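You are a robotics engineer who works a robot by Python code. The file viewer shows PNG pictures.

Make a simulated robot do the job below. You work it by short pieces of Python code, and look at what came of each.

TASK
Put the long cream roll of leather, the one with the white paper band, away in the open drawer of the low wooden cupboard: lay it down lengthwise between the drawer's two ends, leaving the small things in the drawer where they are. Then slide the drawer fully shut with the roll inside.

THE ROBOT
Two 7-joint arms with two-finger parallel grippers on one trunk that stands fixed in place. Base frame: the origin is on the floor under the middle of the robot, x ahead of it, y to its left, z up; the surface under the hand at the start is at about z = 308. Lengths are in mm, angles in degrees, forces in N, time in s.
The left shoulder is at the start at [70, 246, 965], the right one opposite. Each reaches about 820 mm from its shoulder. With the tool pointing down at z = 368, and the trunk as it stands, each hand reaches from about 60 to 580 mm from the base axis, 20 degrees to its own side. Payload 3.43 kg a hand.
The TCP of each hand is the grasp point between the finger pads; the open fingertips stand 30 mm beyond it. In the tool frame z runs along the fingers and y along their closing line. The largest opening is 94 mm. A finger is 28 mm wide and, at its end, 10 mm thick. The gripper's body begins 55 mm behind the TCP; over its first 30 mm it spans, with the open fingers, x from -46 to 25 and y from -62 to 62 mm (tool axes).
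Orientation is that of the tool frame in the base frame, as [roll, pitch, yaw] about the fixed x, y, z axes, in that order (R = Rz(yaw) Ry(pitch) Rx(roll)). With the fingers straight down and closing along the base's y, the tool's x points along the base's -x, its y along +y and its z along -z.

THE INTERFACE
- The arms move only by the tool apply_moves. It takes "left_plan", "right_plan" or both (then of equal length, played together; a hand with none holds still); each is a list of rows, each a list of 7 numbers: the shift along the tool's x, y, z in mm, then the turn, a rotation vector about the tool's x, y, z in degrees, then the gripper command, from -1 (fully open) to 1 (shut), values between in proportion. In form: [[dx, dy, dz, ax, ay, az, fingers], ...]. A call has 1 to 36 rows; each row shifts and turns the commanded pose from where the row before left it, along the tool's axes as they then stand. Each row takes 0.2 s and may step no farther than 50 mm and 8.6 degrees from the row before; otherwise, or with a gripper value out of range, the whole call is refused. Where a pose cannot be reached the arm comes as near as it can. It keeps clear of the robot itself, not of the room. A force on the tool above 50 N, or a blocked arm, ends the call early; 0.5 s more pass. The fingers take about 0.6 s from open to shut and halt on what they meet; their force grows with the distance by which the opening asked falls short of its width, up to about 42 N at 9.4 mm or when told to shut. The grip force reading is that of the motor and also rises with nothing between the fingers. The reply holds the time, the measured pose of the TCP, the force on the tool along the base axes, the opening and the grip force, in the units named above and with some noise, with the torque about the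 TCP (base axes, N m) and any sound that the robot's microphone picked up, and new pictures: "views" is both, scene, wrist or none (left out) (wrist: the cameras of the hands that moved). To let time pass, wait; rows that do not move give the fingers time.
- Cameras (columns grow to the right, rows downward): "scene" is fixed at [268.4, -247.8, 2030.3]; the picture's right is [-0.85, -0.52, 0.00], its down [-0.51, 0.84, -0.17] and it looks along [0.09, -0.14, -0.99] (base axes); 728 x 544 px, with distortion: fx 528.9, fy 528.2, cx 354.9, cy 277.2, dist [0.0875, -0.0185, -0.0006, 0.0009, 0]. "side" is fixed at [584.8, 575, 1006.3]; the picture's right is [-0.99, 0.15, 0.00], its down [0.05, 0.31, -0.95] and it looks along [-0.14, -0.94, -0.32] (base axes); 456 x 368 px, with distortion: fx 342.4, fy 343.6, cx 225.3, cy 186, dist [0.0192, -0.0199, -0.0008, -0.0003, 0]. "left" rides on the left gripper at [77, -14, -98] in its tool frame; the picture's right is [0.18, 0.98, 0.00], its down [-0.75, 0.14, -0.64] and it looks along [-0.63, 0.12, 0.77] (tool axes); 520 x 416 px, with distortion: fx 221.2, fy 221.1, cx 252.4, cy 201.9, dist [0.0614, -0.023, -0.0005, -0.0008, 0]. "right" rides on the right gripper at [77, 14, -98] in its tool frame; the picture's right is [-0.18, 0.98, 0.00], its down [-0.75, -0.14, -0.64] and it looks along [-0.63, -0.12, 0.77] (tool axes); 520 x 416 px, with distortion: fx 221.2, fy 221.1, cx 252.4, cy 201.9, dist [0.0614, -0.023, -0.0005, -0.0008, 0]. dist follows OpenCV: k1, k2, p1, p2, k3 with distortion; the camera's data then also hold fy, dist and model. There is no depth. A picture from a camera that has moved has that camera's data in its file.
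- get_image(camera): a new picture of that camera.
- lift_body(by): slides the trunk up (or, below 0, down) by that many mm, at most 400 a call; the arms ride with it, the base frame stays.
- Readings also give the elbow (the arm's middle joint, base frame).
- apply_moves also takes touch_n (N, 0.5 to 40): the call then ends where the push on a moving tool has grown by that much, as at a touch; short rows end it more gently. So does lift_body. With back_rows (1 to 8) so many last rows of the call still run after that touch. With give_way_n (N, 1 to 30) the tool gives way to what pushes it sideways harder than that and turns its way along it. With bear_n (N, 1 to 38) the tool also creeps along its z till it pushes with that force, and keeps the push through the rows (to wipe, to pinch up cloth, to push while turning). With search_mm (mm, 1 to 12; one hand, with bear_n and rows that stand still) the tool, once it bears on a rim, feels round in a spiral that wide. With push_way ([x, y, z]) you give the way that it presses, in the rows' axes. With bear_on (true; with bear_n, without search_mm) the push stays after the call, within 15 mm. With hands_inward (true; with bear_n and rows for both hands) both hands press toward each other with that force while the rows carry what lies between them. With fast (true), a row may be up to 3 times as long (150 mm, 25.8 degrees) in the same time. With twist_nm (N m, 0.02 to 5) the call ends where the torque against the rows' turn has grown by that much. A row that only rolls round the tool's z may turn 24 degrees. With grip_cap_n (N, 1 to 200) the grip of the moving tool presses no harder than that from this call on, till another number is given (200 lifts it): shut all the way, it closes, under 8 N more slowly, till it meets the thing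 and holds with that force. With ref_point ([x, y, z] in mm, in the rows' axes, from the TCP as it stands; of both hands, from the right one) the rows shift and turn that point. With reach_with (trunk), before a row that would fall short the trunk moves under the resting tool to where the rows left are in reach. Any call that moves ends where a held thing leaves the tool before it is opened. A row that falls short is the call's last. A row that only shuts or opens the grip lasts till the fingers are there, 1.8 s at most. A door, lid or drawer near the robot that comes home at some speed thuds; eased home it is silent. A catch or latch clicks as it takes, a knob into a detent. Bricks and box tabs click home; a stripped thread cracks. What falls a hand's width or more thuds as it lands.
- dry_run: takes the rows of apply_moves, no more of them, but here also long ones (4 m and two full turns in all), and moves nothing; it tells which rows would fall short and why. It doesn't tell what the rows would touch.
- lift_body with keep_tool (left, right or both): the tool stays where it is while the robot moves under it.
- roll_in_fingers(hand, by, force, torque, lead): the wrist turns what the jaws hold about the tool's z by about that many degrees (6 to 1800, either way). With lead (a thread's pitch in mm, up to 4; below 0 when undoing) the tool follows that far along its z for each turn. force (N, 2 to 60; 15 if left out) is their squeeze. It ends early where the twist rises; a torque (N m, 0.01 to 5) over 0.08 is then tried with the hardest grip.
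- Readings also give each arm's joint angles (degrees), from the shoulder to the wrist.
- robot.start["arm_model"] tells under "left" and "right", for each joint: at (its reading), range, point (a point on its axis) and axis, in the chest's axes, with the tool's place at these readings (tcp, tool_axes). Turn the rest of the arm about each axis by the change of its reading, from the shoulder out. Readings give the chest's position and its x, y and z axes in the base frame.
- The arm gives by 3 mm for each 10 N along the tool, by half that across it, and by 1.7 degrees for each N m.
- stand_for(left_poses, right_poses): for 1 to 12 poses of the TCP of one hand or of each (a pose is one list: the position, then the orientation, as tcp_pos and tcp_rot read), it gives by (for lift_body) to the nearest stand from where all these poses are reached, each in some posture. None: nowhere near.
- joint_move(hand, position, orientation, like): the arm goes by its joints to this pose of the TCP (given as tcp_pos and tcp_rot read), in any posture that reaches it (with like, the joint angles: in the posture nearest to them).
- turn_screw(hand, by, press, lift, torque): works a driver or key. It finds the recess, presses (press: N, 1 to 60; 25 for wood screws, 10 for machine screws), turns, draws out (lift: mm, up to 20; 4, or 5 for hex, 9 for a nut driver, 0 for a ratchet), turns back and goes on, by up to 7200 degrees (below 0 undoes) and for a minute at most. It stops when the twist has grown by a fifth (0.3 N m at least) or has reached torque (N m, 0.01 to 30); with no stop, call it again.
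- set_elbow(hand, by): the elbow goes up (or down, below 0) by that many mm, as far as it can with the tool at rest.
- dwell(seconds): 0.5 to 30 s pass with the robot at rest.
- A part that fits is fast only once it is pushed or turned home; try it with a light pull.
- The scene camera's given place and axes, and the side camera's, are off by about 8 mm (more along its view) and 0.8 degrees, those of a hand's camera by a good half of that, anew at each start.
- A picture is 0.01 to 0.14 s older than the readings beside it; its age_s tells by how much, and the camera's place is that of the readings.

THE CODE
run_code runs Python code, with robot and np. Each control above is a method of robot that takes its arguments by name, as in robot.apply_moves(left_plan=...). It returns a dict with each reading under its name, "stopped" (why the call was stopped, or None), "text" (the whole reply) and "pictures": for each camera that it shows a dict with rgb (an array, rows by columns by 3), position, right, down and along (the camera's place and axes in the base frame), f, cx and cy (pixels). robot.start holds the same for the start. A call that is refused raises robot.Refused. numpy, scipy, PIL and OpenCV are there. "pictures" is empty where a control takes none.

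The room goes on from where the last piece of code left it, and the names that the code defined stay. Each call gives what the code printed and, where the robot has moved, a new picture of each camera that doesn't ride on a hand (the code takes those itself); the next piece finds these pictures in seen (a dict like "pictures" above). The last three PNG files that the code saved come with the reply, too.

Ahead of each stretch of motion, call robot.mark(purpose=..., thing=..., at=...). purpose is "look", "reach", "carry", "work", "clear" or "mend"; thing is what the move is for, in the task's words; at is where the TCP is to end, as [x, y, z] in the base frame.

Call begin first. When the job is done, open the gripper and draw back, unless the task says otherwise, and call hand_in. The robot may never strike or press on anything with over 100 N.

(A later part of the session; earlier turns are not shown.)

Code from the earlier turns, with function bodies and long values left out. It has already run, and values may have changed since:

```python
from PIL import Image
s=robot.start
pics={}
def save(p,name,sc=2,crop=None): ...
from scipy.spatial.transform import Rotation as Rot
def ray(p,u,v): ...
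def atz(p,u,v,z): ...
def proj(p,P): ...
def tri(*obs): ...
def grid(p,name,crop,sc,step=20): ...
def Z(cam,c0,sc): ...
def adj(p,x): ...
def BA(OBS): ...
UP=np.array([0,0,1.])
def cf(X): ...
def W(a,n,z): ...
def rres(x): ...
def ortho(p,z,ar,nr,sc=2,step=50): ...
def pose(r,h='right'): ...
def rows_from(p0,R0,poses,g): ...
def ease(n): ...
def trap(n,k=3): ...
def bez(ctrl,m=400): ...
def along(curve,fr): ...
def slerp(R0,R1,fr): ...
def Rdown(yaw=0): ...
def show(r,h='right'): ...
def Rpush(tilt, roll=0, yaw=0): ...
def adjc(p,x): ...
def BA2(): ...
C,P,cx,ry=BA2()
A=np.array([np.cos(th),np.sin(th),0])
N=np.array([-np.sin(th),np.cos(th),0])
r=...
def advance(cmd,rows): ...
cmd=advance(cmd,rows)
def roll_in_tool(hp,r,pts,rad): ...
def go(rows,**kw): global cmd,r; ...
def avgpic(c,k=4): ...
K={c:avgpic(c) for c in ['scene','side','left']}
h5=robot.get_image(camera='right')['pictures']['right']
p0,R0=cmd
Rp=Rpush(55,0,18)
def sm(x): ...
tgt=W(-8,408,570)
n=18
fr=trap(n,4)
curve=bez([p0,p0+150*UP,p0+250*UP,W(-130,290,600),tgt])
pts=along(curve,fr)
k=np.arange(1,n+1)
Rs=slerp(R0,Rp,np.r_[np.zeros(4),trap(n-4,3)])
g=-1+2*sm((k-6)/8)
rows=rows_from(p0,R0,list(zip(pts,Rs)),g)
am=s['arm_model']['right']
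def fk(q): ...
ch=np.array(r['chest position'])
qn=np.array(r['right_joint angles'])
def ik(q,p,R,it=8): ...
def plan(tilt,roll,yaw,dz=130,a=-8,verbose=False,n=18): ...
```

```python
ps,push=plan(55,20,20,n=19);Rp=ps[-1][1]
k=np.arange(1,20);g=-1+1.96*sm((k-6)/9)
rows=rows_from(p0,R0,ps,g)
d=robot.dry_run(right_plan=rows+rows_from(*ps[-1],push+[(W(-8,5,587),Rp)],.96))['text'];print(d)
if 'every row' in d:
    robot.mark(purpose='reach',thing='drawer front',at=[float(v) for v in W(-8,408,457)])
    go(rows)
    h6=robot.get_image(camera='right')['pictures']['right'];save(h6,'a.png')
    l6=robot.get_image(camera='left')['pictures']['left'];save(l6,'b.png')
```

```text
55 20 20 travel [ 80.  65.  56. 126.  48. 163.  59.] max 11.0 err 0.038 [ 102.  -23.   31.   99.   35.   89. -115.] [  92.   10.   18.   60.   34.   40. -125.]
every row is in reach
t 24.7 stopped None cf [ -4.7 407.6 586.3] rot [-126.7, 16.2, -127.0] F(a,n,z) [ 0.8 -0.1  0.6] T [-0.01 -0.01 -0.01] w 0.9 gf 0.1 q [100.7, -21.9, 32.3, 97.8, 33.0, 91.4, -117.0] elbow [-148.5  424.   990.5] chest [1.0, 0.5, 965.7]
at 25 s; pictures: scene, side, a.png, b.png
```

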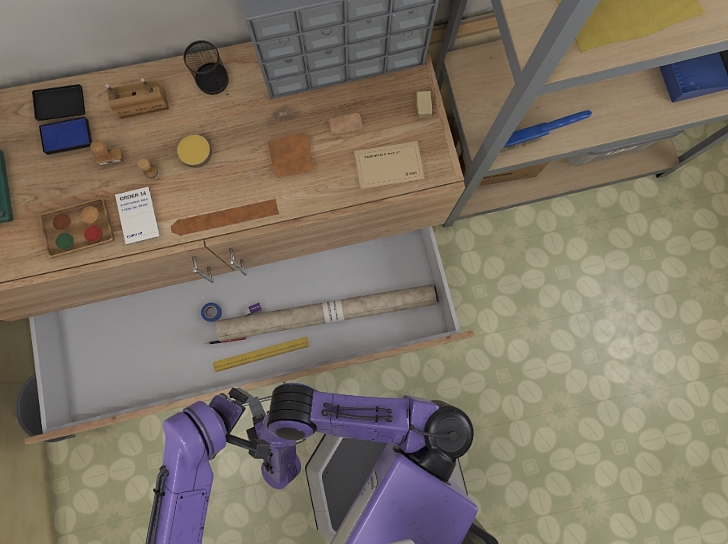

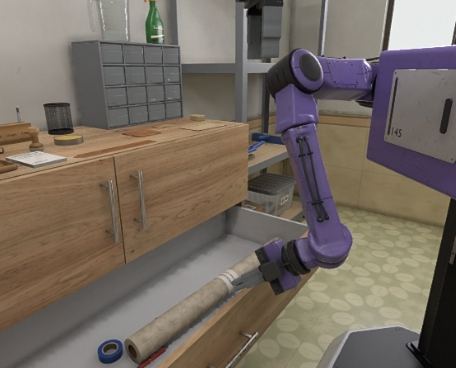

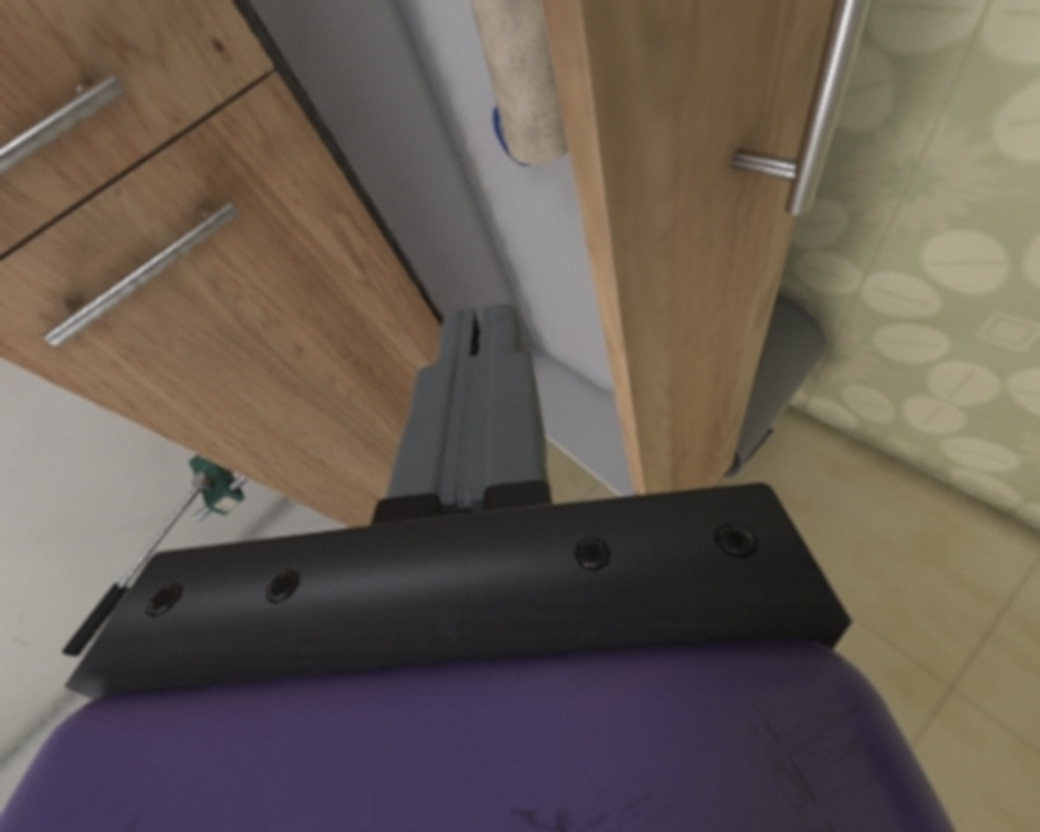

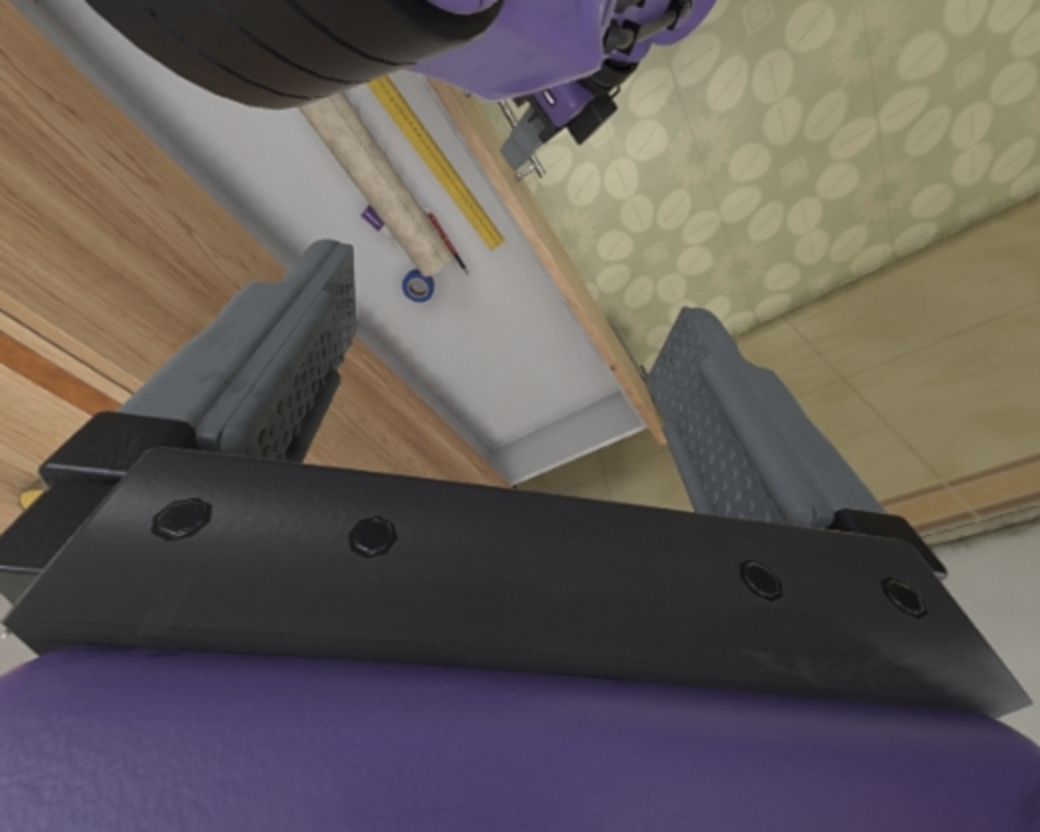

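```python
print(r['left_tcp_pos'],r['left_contact_force'],cf(r['left_tcp_pos']))
q=np.array(r['right_joint angles'])
for p,R in push[:7]:
    q,e=ik(q,p-ch,R);print(cf(fk(q)[2][3][0]+ch))
c6=adjc(h6,cx[3]);print(proj(c6,[P['hL'],P['gapB'],W(100,347.5,480)])*2)
robot.mark(purpose='reach',thing='drawer front',at=[float(v) for v in W(-8,408,457)])
z0=r['chest position'][2]
r=robot.lift_body(by=-130);show(r);print(r['left_tcp_pos'],r['left_contact_force'])
cmd=(cmd[0]+(r['chest position'][2]-z0)*UP,cmd[1])
h7=robot.get_image(camera='right')['pictures']['right'];save(h7,'a.png')
```

```text
[420.5, -52.8, 1054.7] [-0.2, 0.1, 0.2] [ -38.9  409.9 1054.7]
[-158.6  404.8  994. ]
[-166.2  389.4  996.7]
[-174.5  374.8  998.6]
[-183.2  361.   999.5]
[-192.3  348.1  999.4]
[-201.5  336.2  998.2]
[-210.7  325.3  995.8]
[[790.56145064 202.60960033]
 [270.77807977  64.63389189]
 [614.26587945 315.81379827]]
t 27.0 stopped None cf [ -5.4 408.4 457.1] rot [-126.7, 16.2, -126.9] F(a,n,z) [ 0.5 -0.1 -0.1] T [-0.03 -0.01 -0.01] w 0.9 gf 0.0 q [100.4, -21.8, 32.3, 97.8, 32.7, 91.6, -117.1] elbow [-150.6  419.9  859.3] chest [-0.3, 0.2, 836.0]
[421.5, -54.9, 925.9] [0.8, 0.3, 0.4]
at 27 s; pictures: scene, side, a.png
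```

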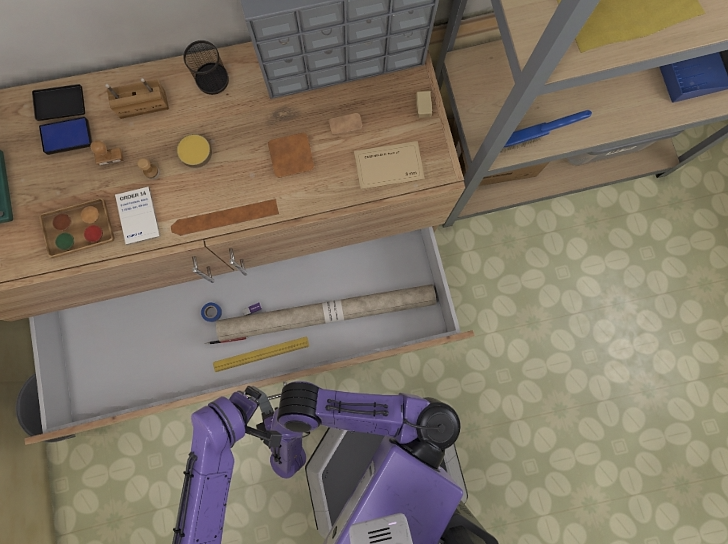

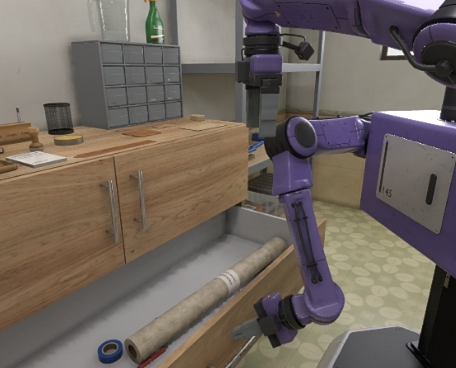

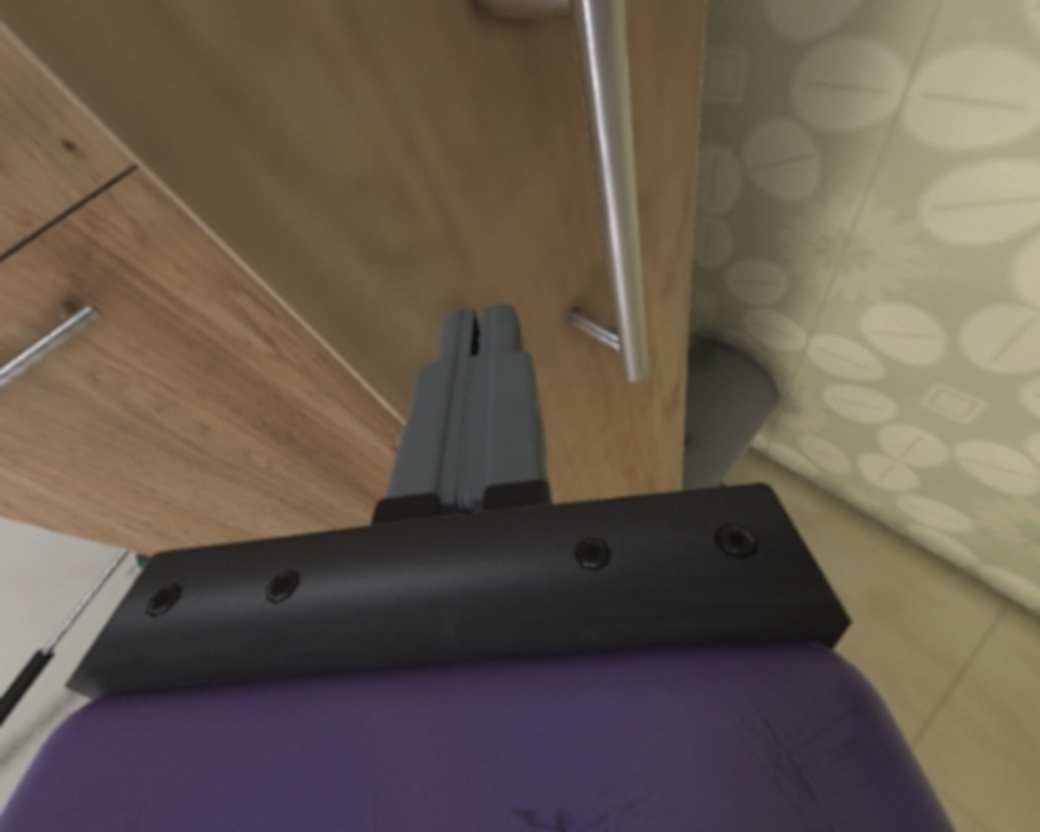

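```python
def pushrows(steps,g=.96):
    v=cmd[1].inv().apply(-N); return [[float(x) for x in v*d]+[0,0,0,g] for d in steps]
K0=avgpic('scene')
robot.mark(purpose='work',thing='drawer',at=[float(v) for v in W(-8,30,457)])
go(pushrows([3,5,6,6,5,4,4,4,5,7,9,11,12,12,12,11,9,7,5,3]))
K1=avgpic('scene');dn=378-cf(pose(r)[0])[1]
Image.fromarray(np.vstack([ortho(K0,330,(-630,190),(30,380),sc=2,step=50),ortho(K1,330,(-630,190),(30-int(dn),380-int(dn)),sc=2,step=50)])).save('a.png')
save(robot.get_image(camera='right')['pictures']['right'],'b.png')
```

```text
t 31.3 stopped None cf [ -5.4 277.8 457.8] rot [-127.2, 16.2, -126.8] F(a,n,z) [-0.8 16.1  1.2] T [ 0.21  0.04 -0.1 ] w 0.0 gf 0.0 q [98.6, -0.2, 30.8, 95.7, 19.9, 82.5, -123.9] elbow [-205.8  329.5  856.5] chest [-0.9, 0.7, 836.4]
at 31 s; pictures: scene, side, a.png, b.png
```

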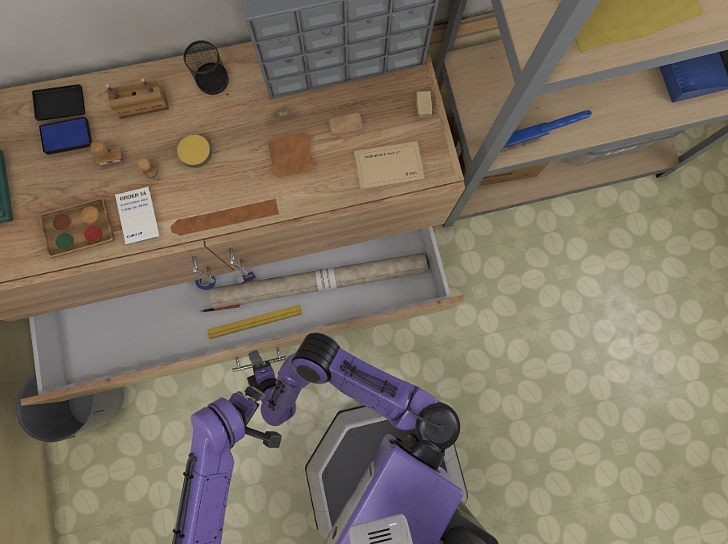

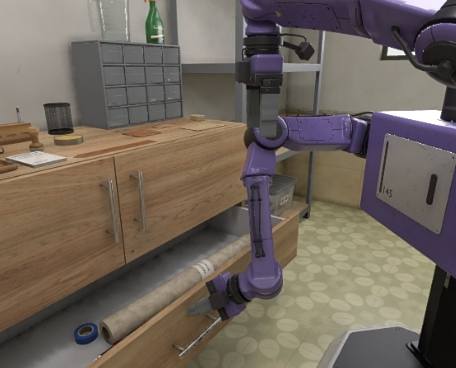

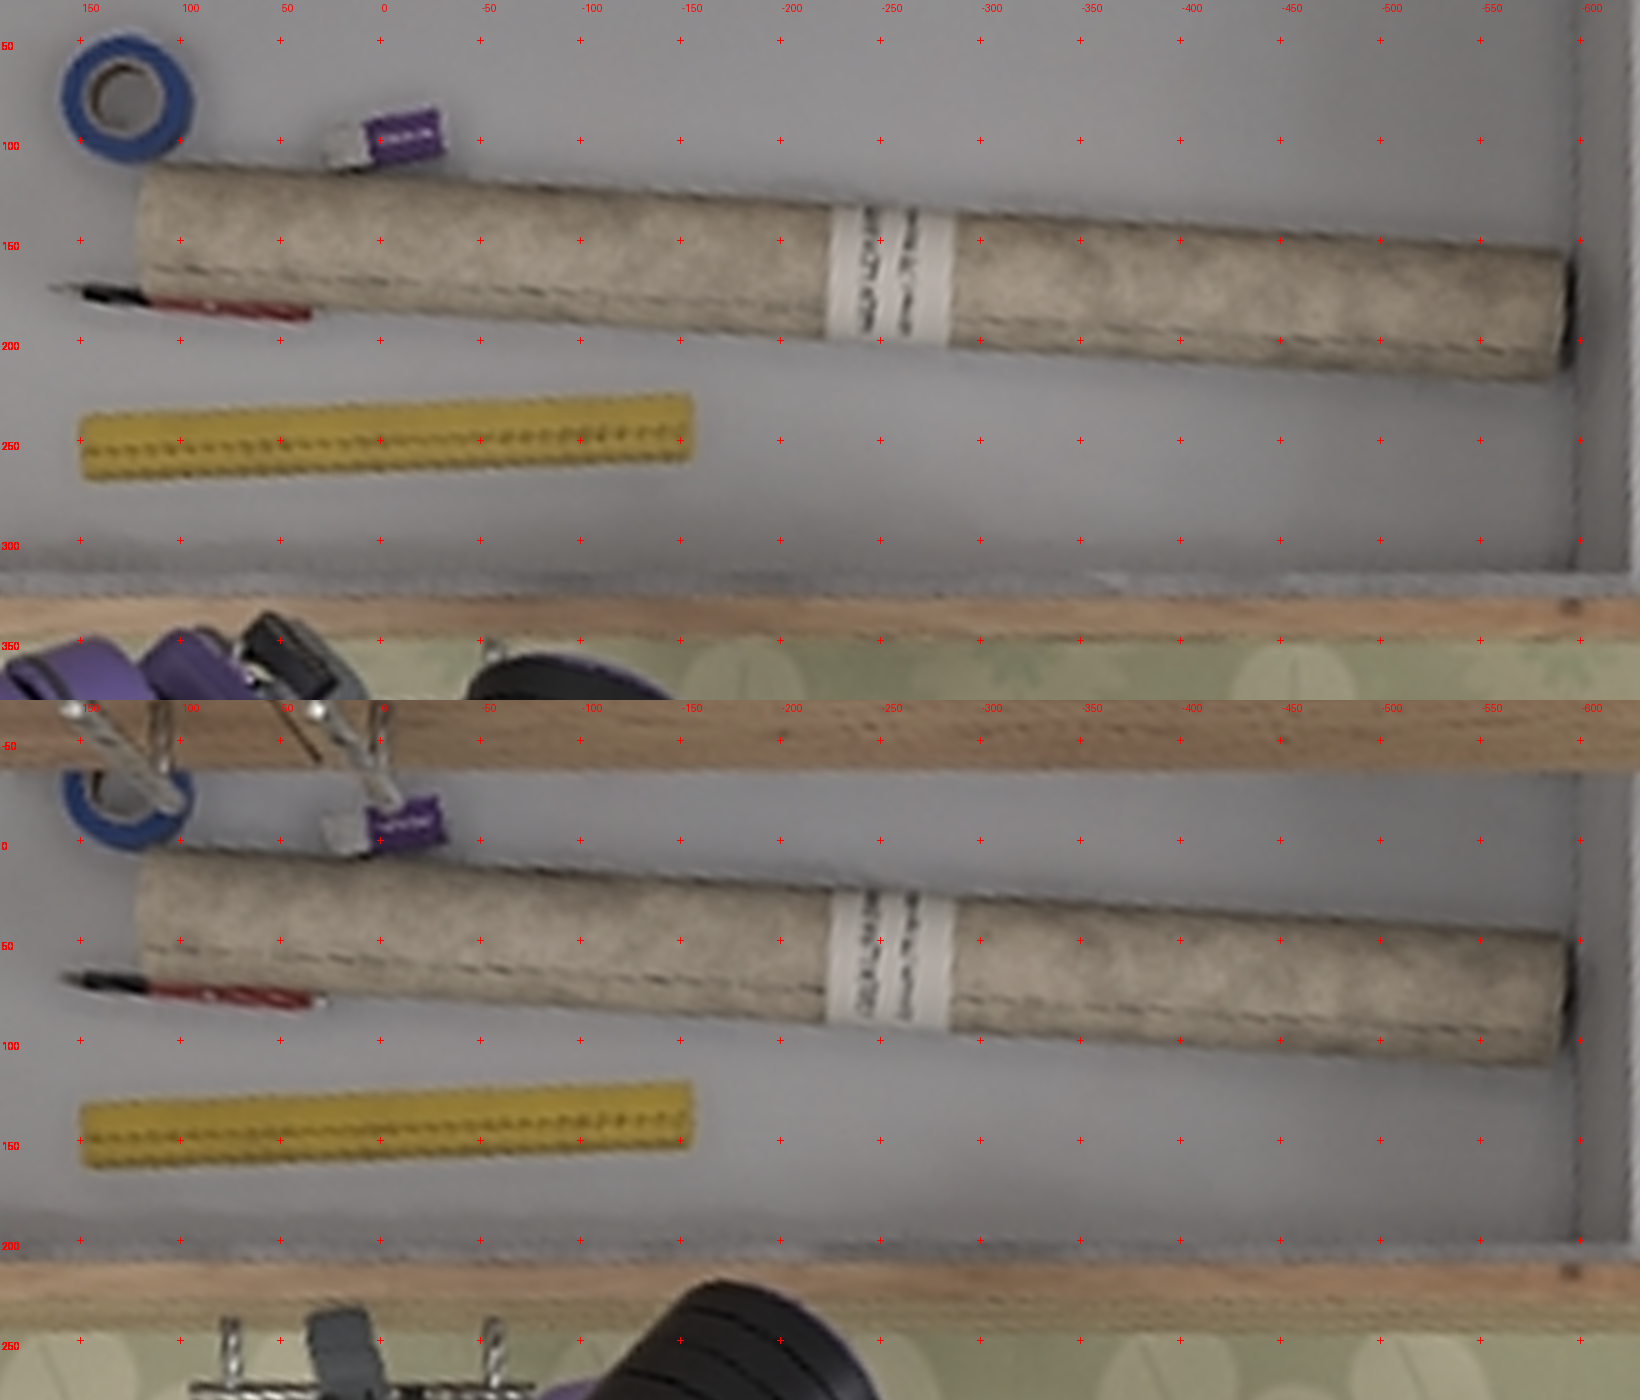

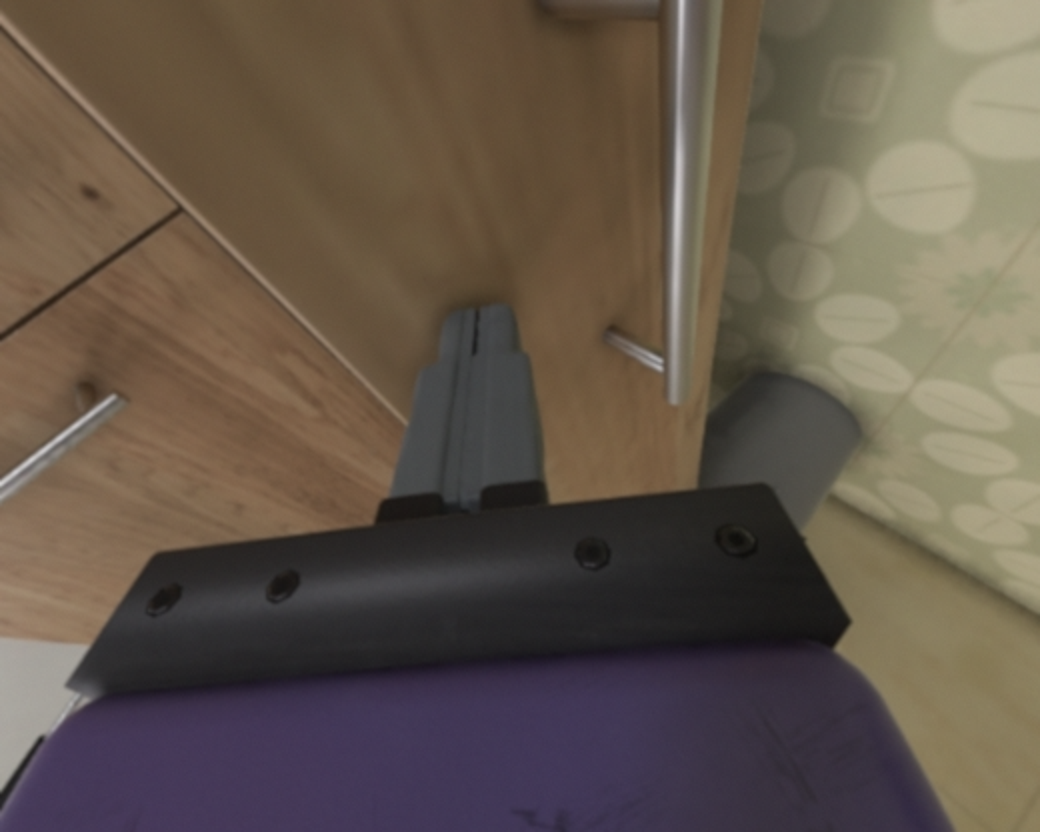

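```python
st=[3,5,8,11,14,16,17,17,17,17,17,17,16,14,12,10,7,5,4];print(sum(st))
robot.mark(purpose='work',thing='drawer',at=[float(v) for v in W(-6,36,457)])
go(pushrows(st))
K1=avgpic('scene')
Image.fromarray(ortho(K1,480,(-700,700),(-100,100),sc=1,step=50)).save('a.png')
save(robot.get_image(camera='right')['pictures']['right'],'b.png')
grid(avgpic('side'),'c.png',(0,170,300,368),4)
```

```text
227
t 35.7 stopped None cf [ -4.8  48.9 456.8] rot [-127.2, 16.1, -127.2] F(a,n,z) [-3.5 15.2  2.7] T [ 0.17  0.1  -0.17] w 0.1 gf 0.0 q [91.3, 15.0, 28.5, 64.5, 26.3, 48.2, -132.8] elbow [-265.1  276.6  816.1] chest [-1.3, 0.6, 836.6]
at 36 s; pictures: scene, side, a.png, b.png, c.png
```

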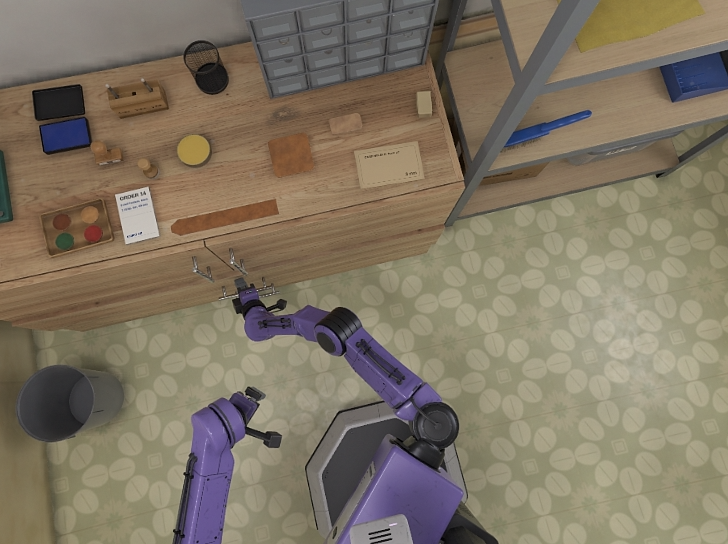

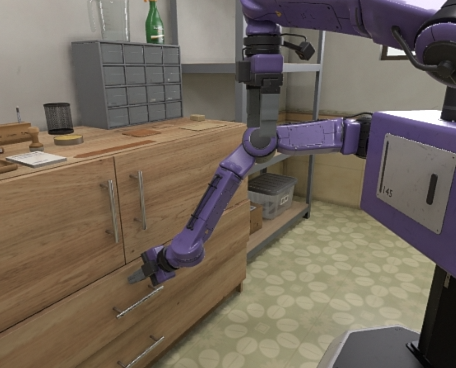

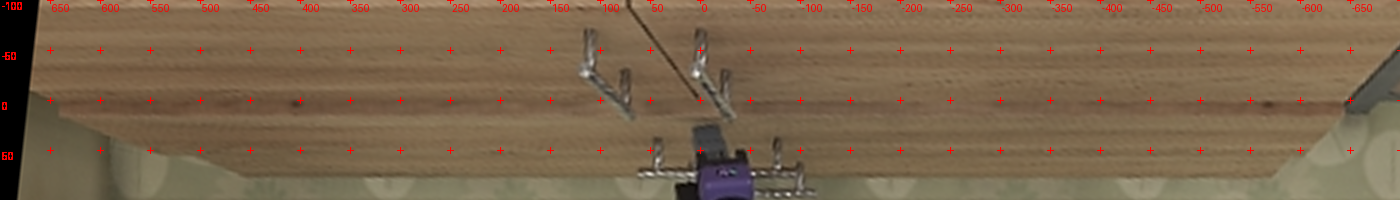

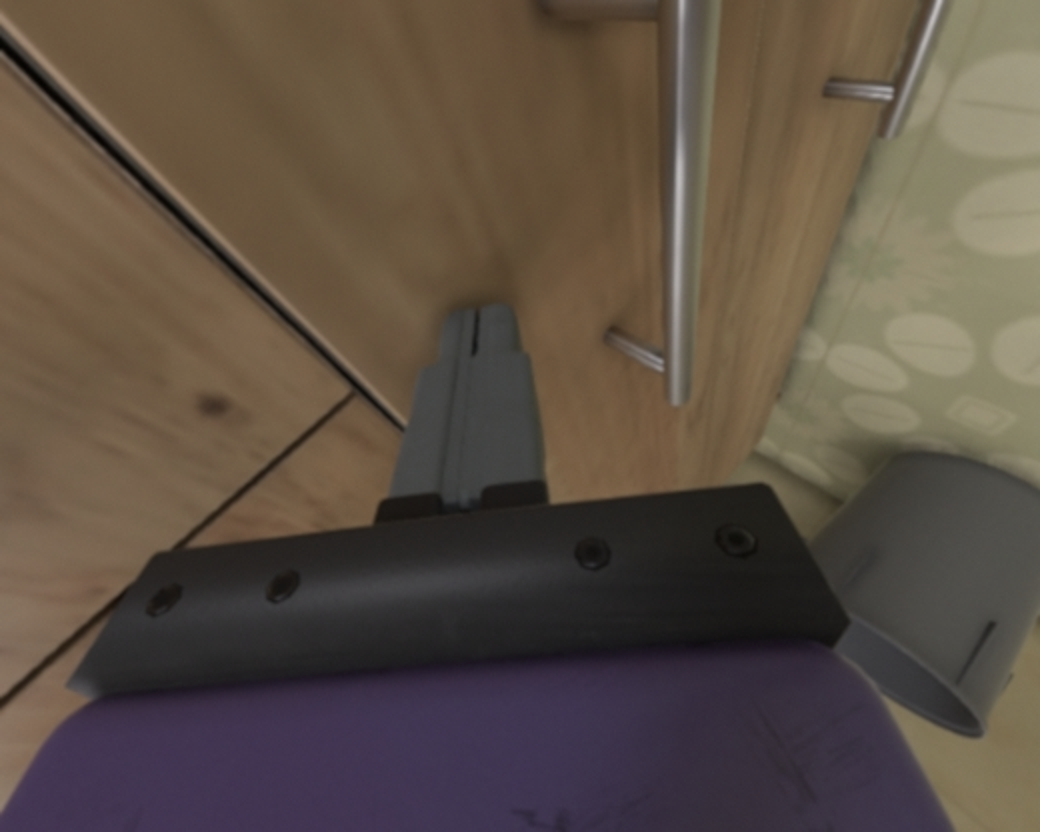

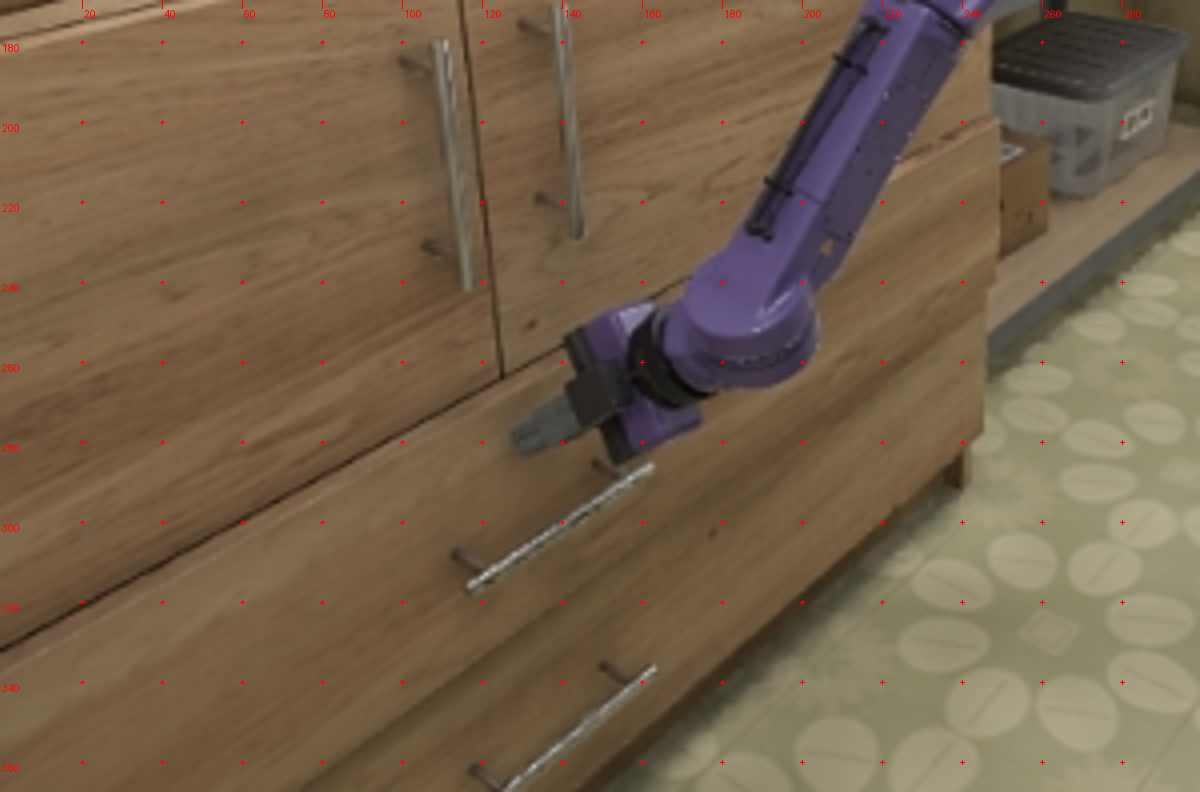

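```python
robot.mark(purpose='work',thing='drawer',at=[float(v) for v in W(-6,35,457)])
go(pushrows([2,2.5,2.5,2.5,2.5,2,2,2,2,2,2,2,2]),touch_n=13)
print(r['text'])
K1=avgpic('scene')
Image.fromarray(ortho(K1,480,(-700,700),(-100,100),sc=1,step=50)).save('a.png')
save(robot.get_image(camera='right')['pictures']['right'],'b.png')
grid(avgpic('side'),'c.png',(0,170,300,368),4)
```

```text
t 38.3 stopped stopped in row 11 (right hand): the force on the tool changed by as much as was asked; the commanded pose now lies on the row's line, as far along as the tool got cf [ -5.5  35.5 457.6] rot [-127.0, 16.3, -127.0] F(a,n,z) [-1.   5.2  1.1] T [ 0.01  0.01 -0.05] w 0.9 gf 0.0 q [90.2, 14.9, 28.4, 61.1, 27.7, 45.9, -133.5] elbow [-264.3  278.   812.6] chest [-0.8, 0.4, 836.5]
{'heard': 'click', 'stopped in row 11 (right hand)': "the force on the tool changed by as much as was asked; the commanded pose now lies on the row's line, as far along as the tool got"}
t: 38.3
left_tcp_pos: [420.2, -53.5, 925.6]
left_tcp_rot: [179.9, 0.1, 180.0]
left_contact_force: [-0.8, 0.1, -0.2]
left_ft_torque: [0.02, -0.01, 0.01]
left_width: 93.8
left_gripper_force: 0.0
left_joint angles: [136.5, 4.6, 79.5, 72.4, 93.5, 122.5, -155.3]
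left_elbow: [272.1, 240.2, 1042.6]
right_tcp_pos: [708.9, -293.9, 457.6]
right_tcp_rot: [-127.0, 16.3, -127.0]
right_contact_force: [-4.4, 3.0, 1.1]
right_ft_torque: [0.0, 0.02, -0.05]
right_width: 0.9
right_gripper_force: 0.0
right_joint angles: [90.2, 14.9, 28.4, 61.1, 27.7, 45.9, -133.5]
right_elbow: [354.4, -305.4, 812.6]
right joints allow a turn about the tool's z of: [360.0, -100.0]
trunk travel left (down, up): [-416.0, 424.0]
chest position: [-0.8, 0.4, 836.5]
chest axes: [[1.0, -0.0005, 0.001], [0.0005, 1.0, -0.0005], [-0.001, 0.0006, 1.0]]
heard: click
stopped in row 11 (right hand): the force on the tool changed by as much as was asked; the commanded pose now lies on the row's line, as far along as the tool got
at 38 s; pictures: scene, side, a.png, b.png, c.png
```

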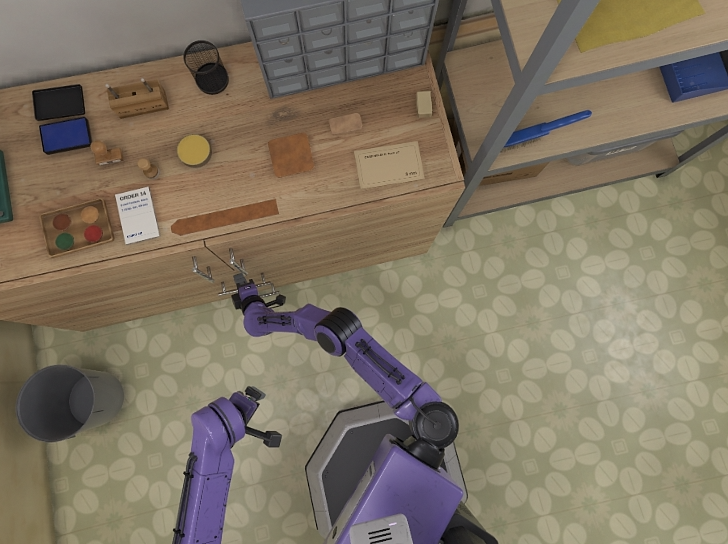

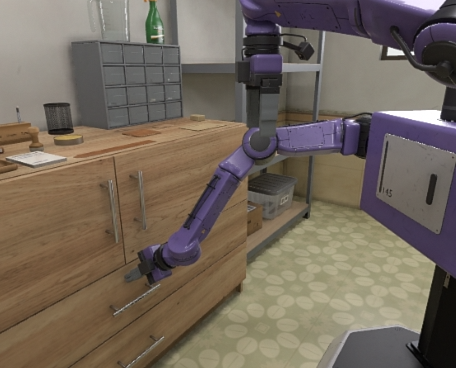

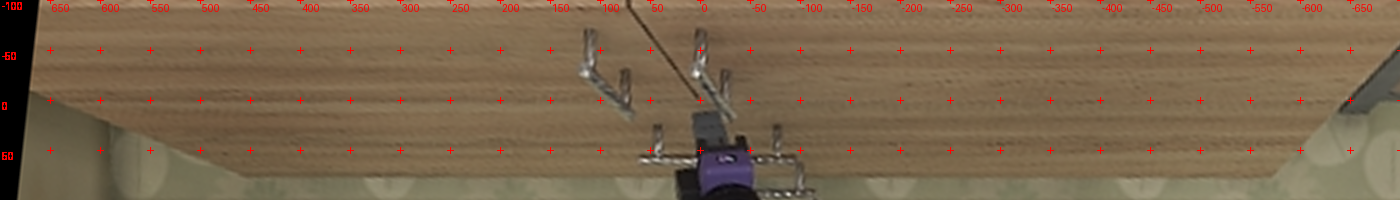

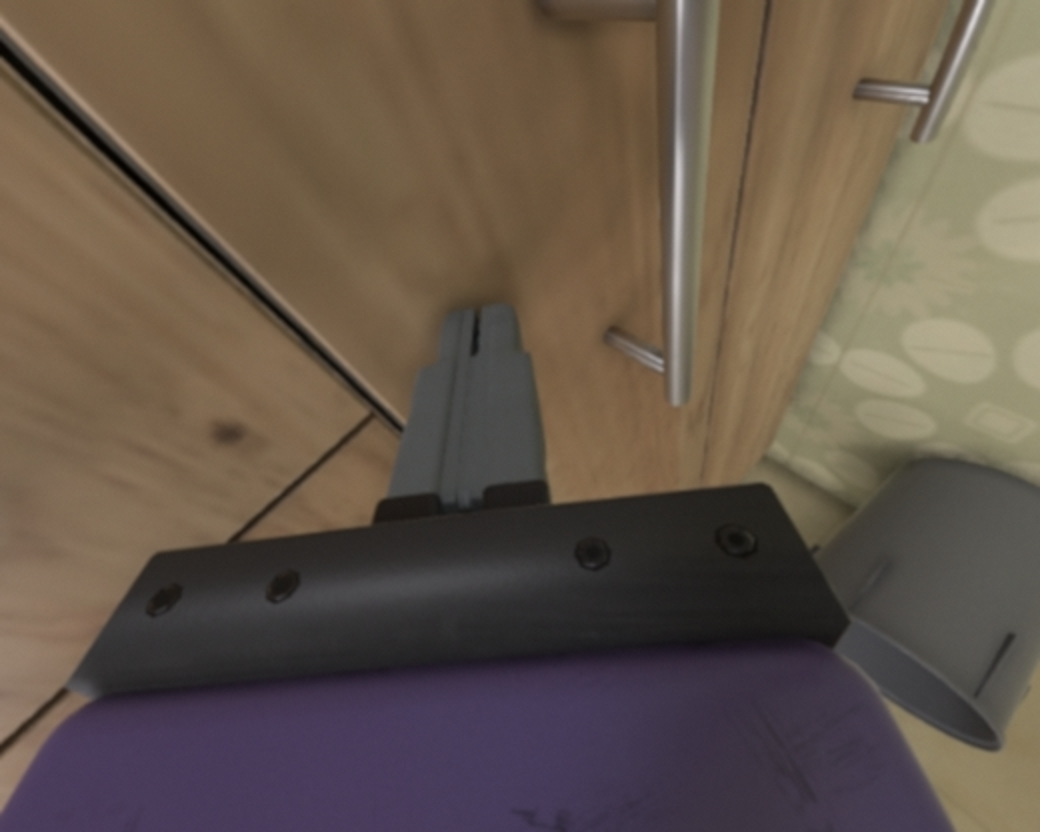

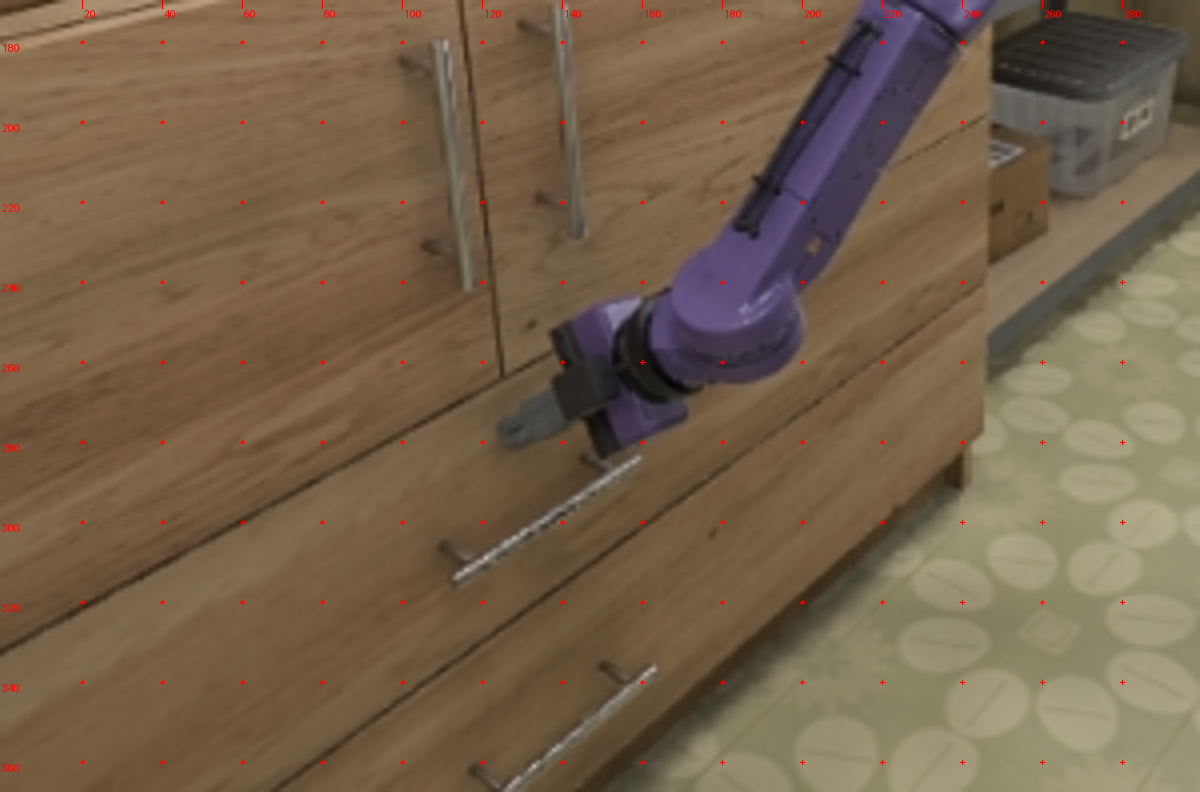

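```python
p0,R0=cmd;tgt=W(-45,190,520);n=8;fr=ease(n)
pts=[p0+(tgt-p0)*f for f in fr];g=[.96,.96,.96,.6,0,-.6,-1,-1]
rows=rows_from(p0,R0,[(p,R0) for p in pts],g)
robot.mark(purpose='clear',thing='drawer',at=[float(v) for v in tgt])
go(rows)
Ks=avgpic('side');K1=avgpic('scene')
grid(Ks,'c.png',(0,100,300,368),4)
save(robot.get_image(camera='right')['pictures']['right'],'b.png')
save(np.vstack([pics['scene']['rgb'][:290,:500],K1['rgb'][:290,:500]]),'a.png')
```

```text
t 40.3 stopped None cf [-44.6 188.2 516.7] rot [-126.5, 16.4, -126.6] F(a,n,z) [-0.1  0.5  0.2] T [ 0.   -0.01  0.03] w 93.8 gf 0.1 q [111.1, 12.8, 25.1, 104.8, 17.8, 73.3, -123.6] elbow [-261.9  289.2  914.1] chest [-1.1, -0.1, 837.1]
at 40 s; pictures: scene, side, c.png, b.png, a.png
```

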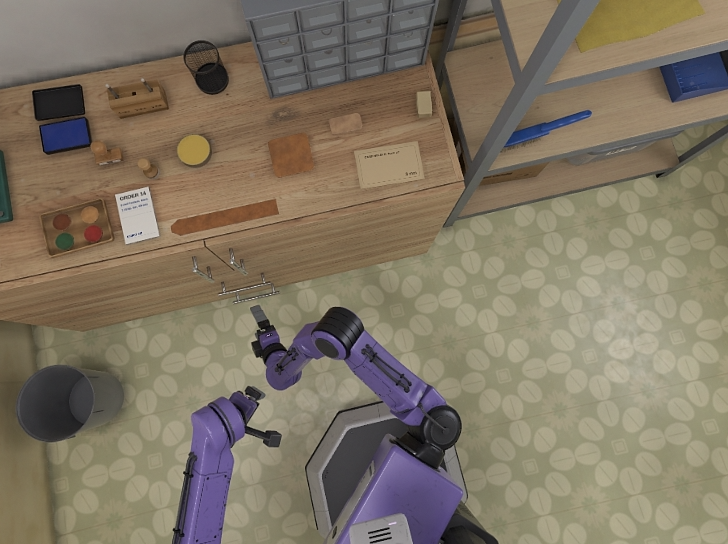

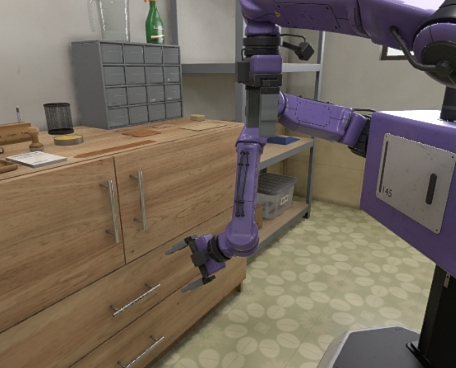

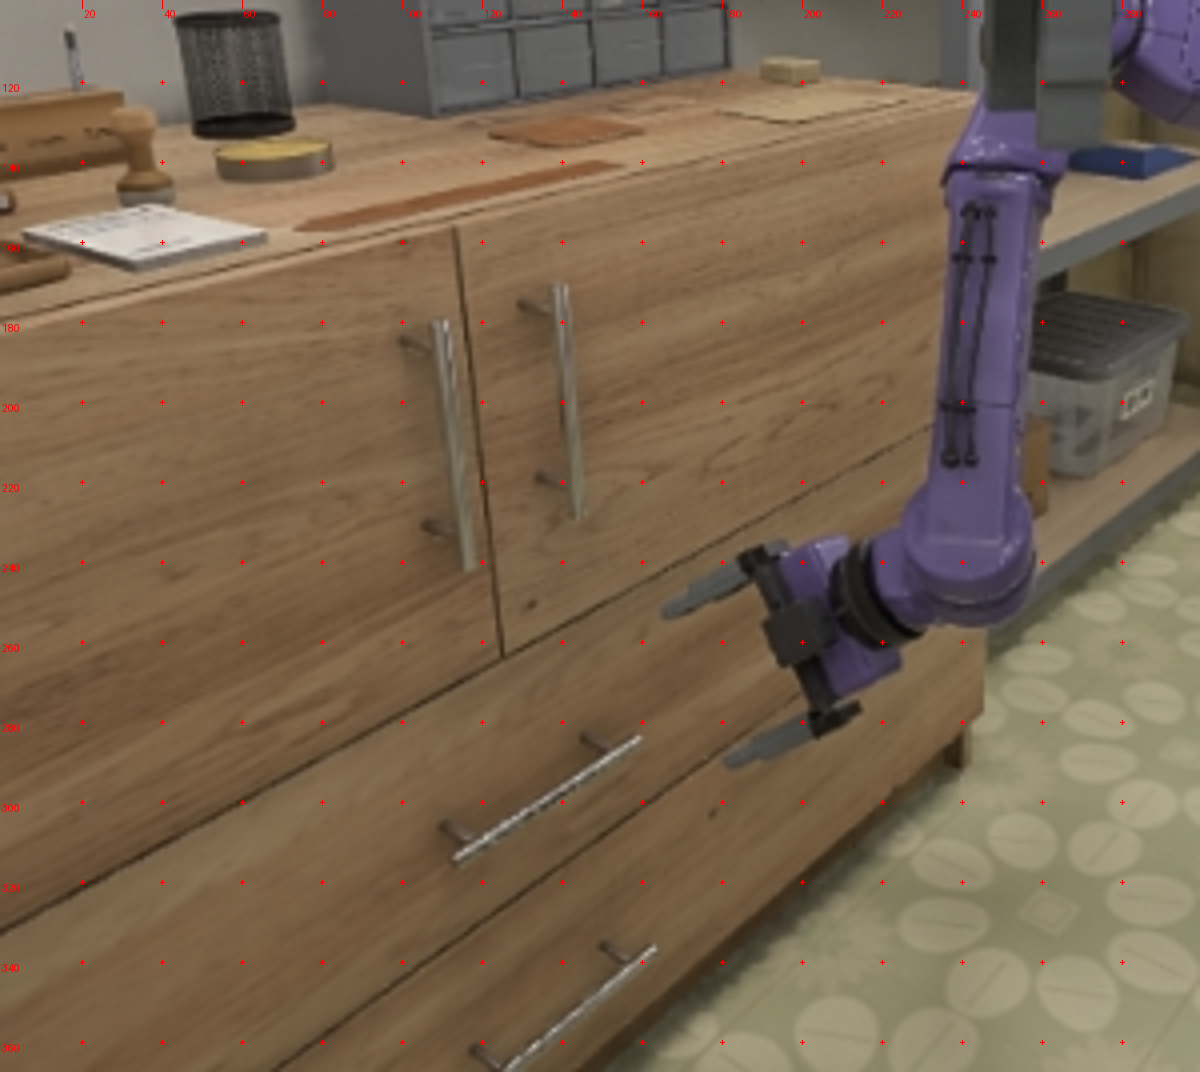

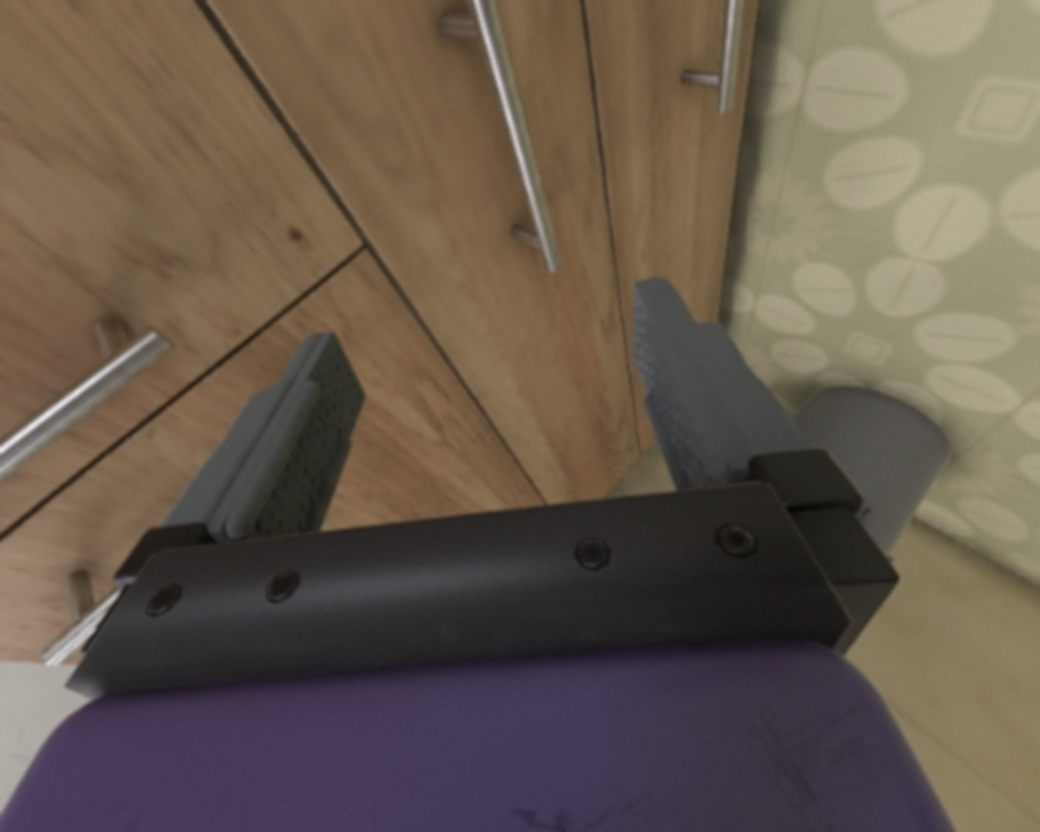

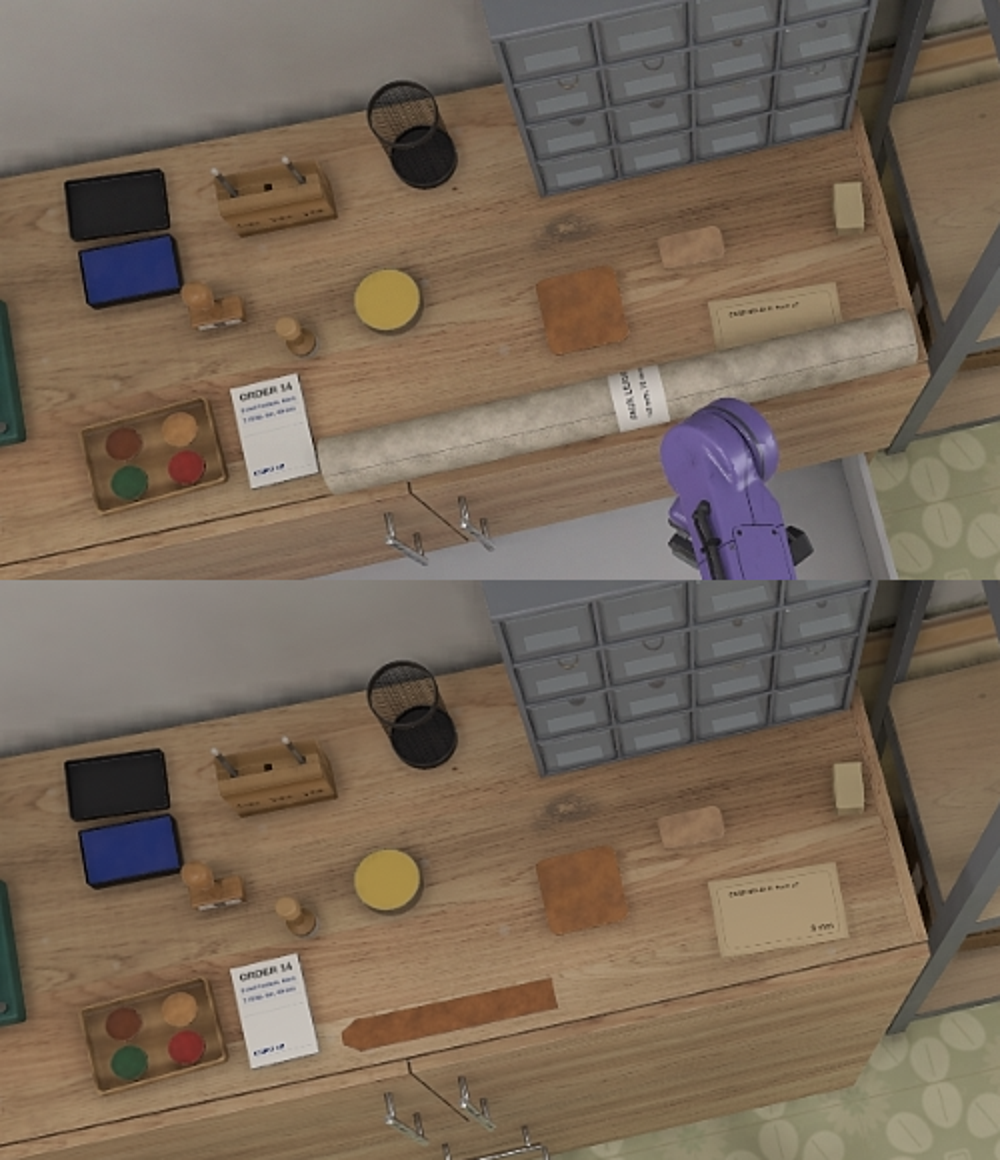

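Request:
hand_in()

```text
Handed in.
```

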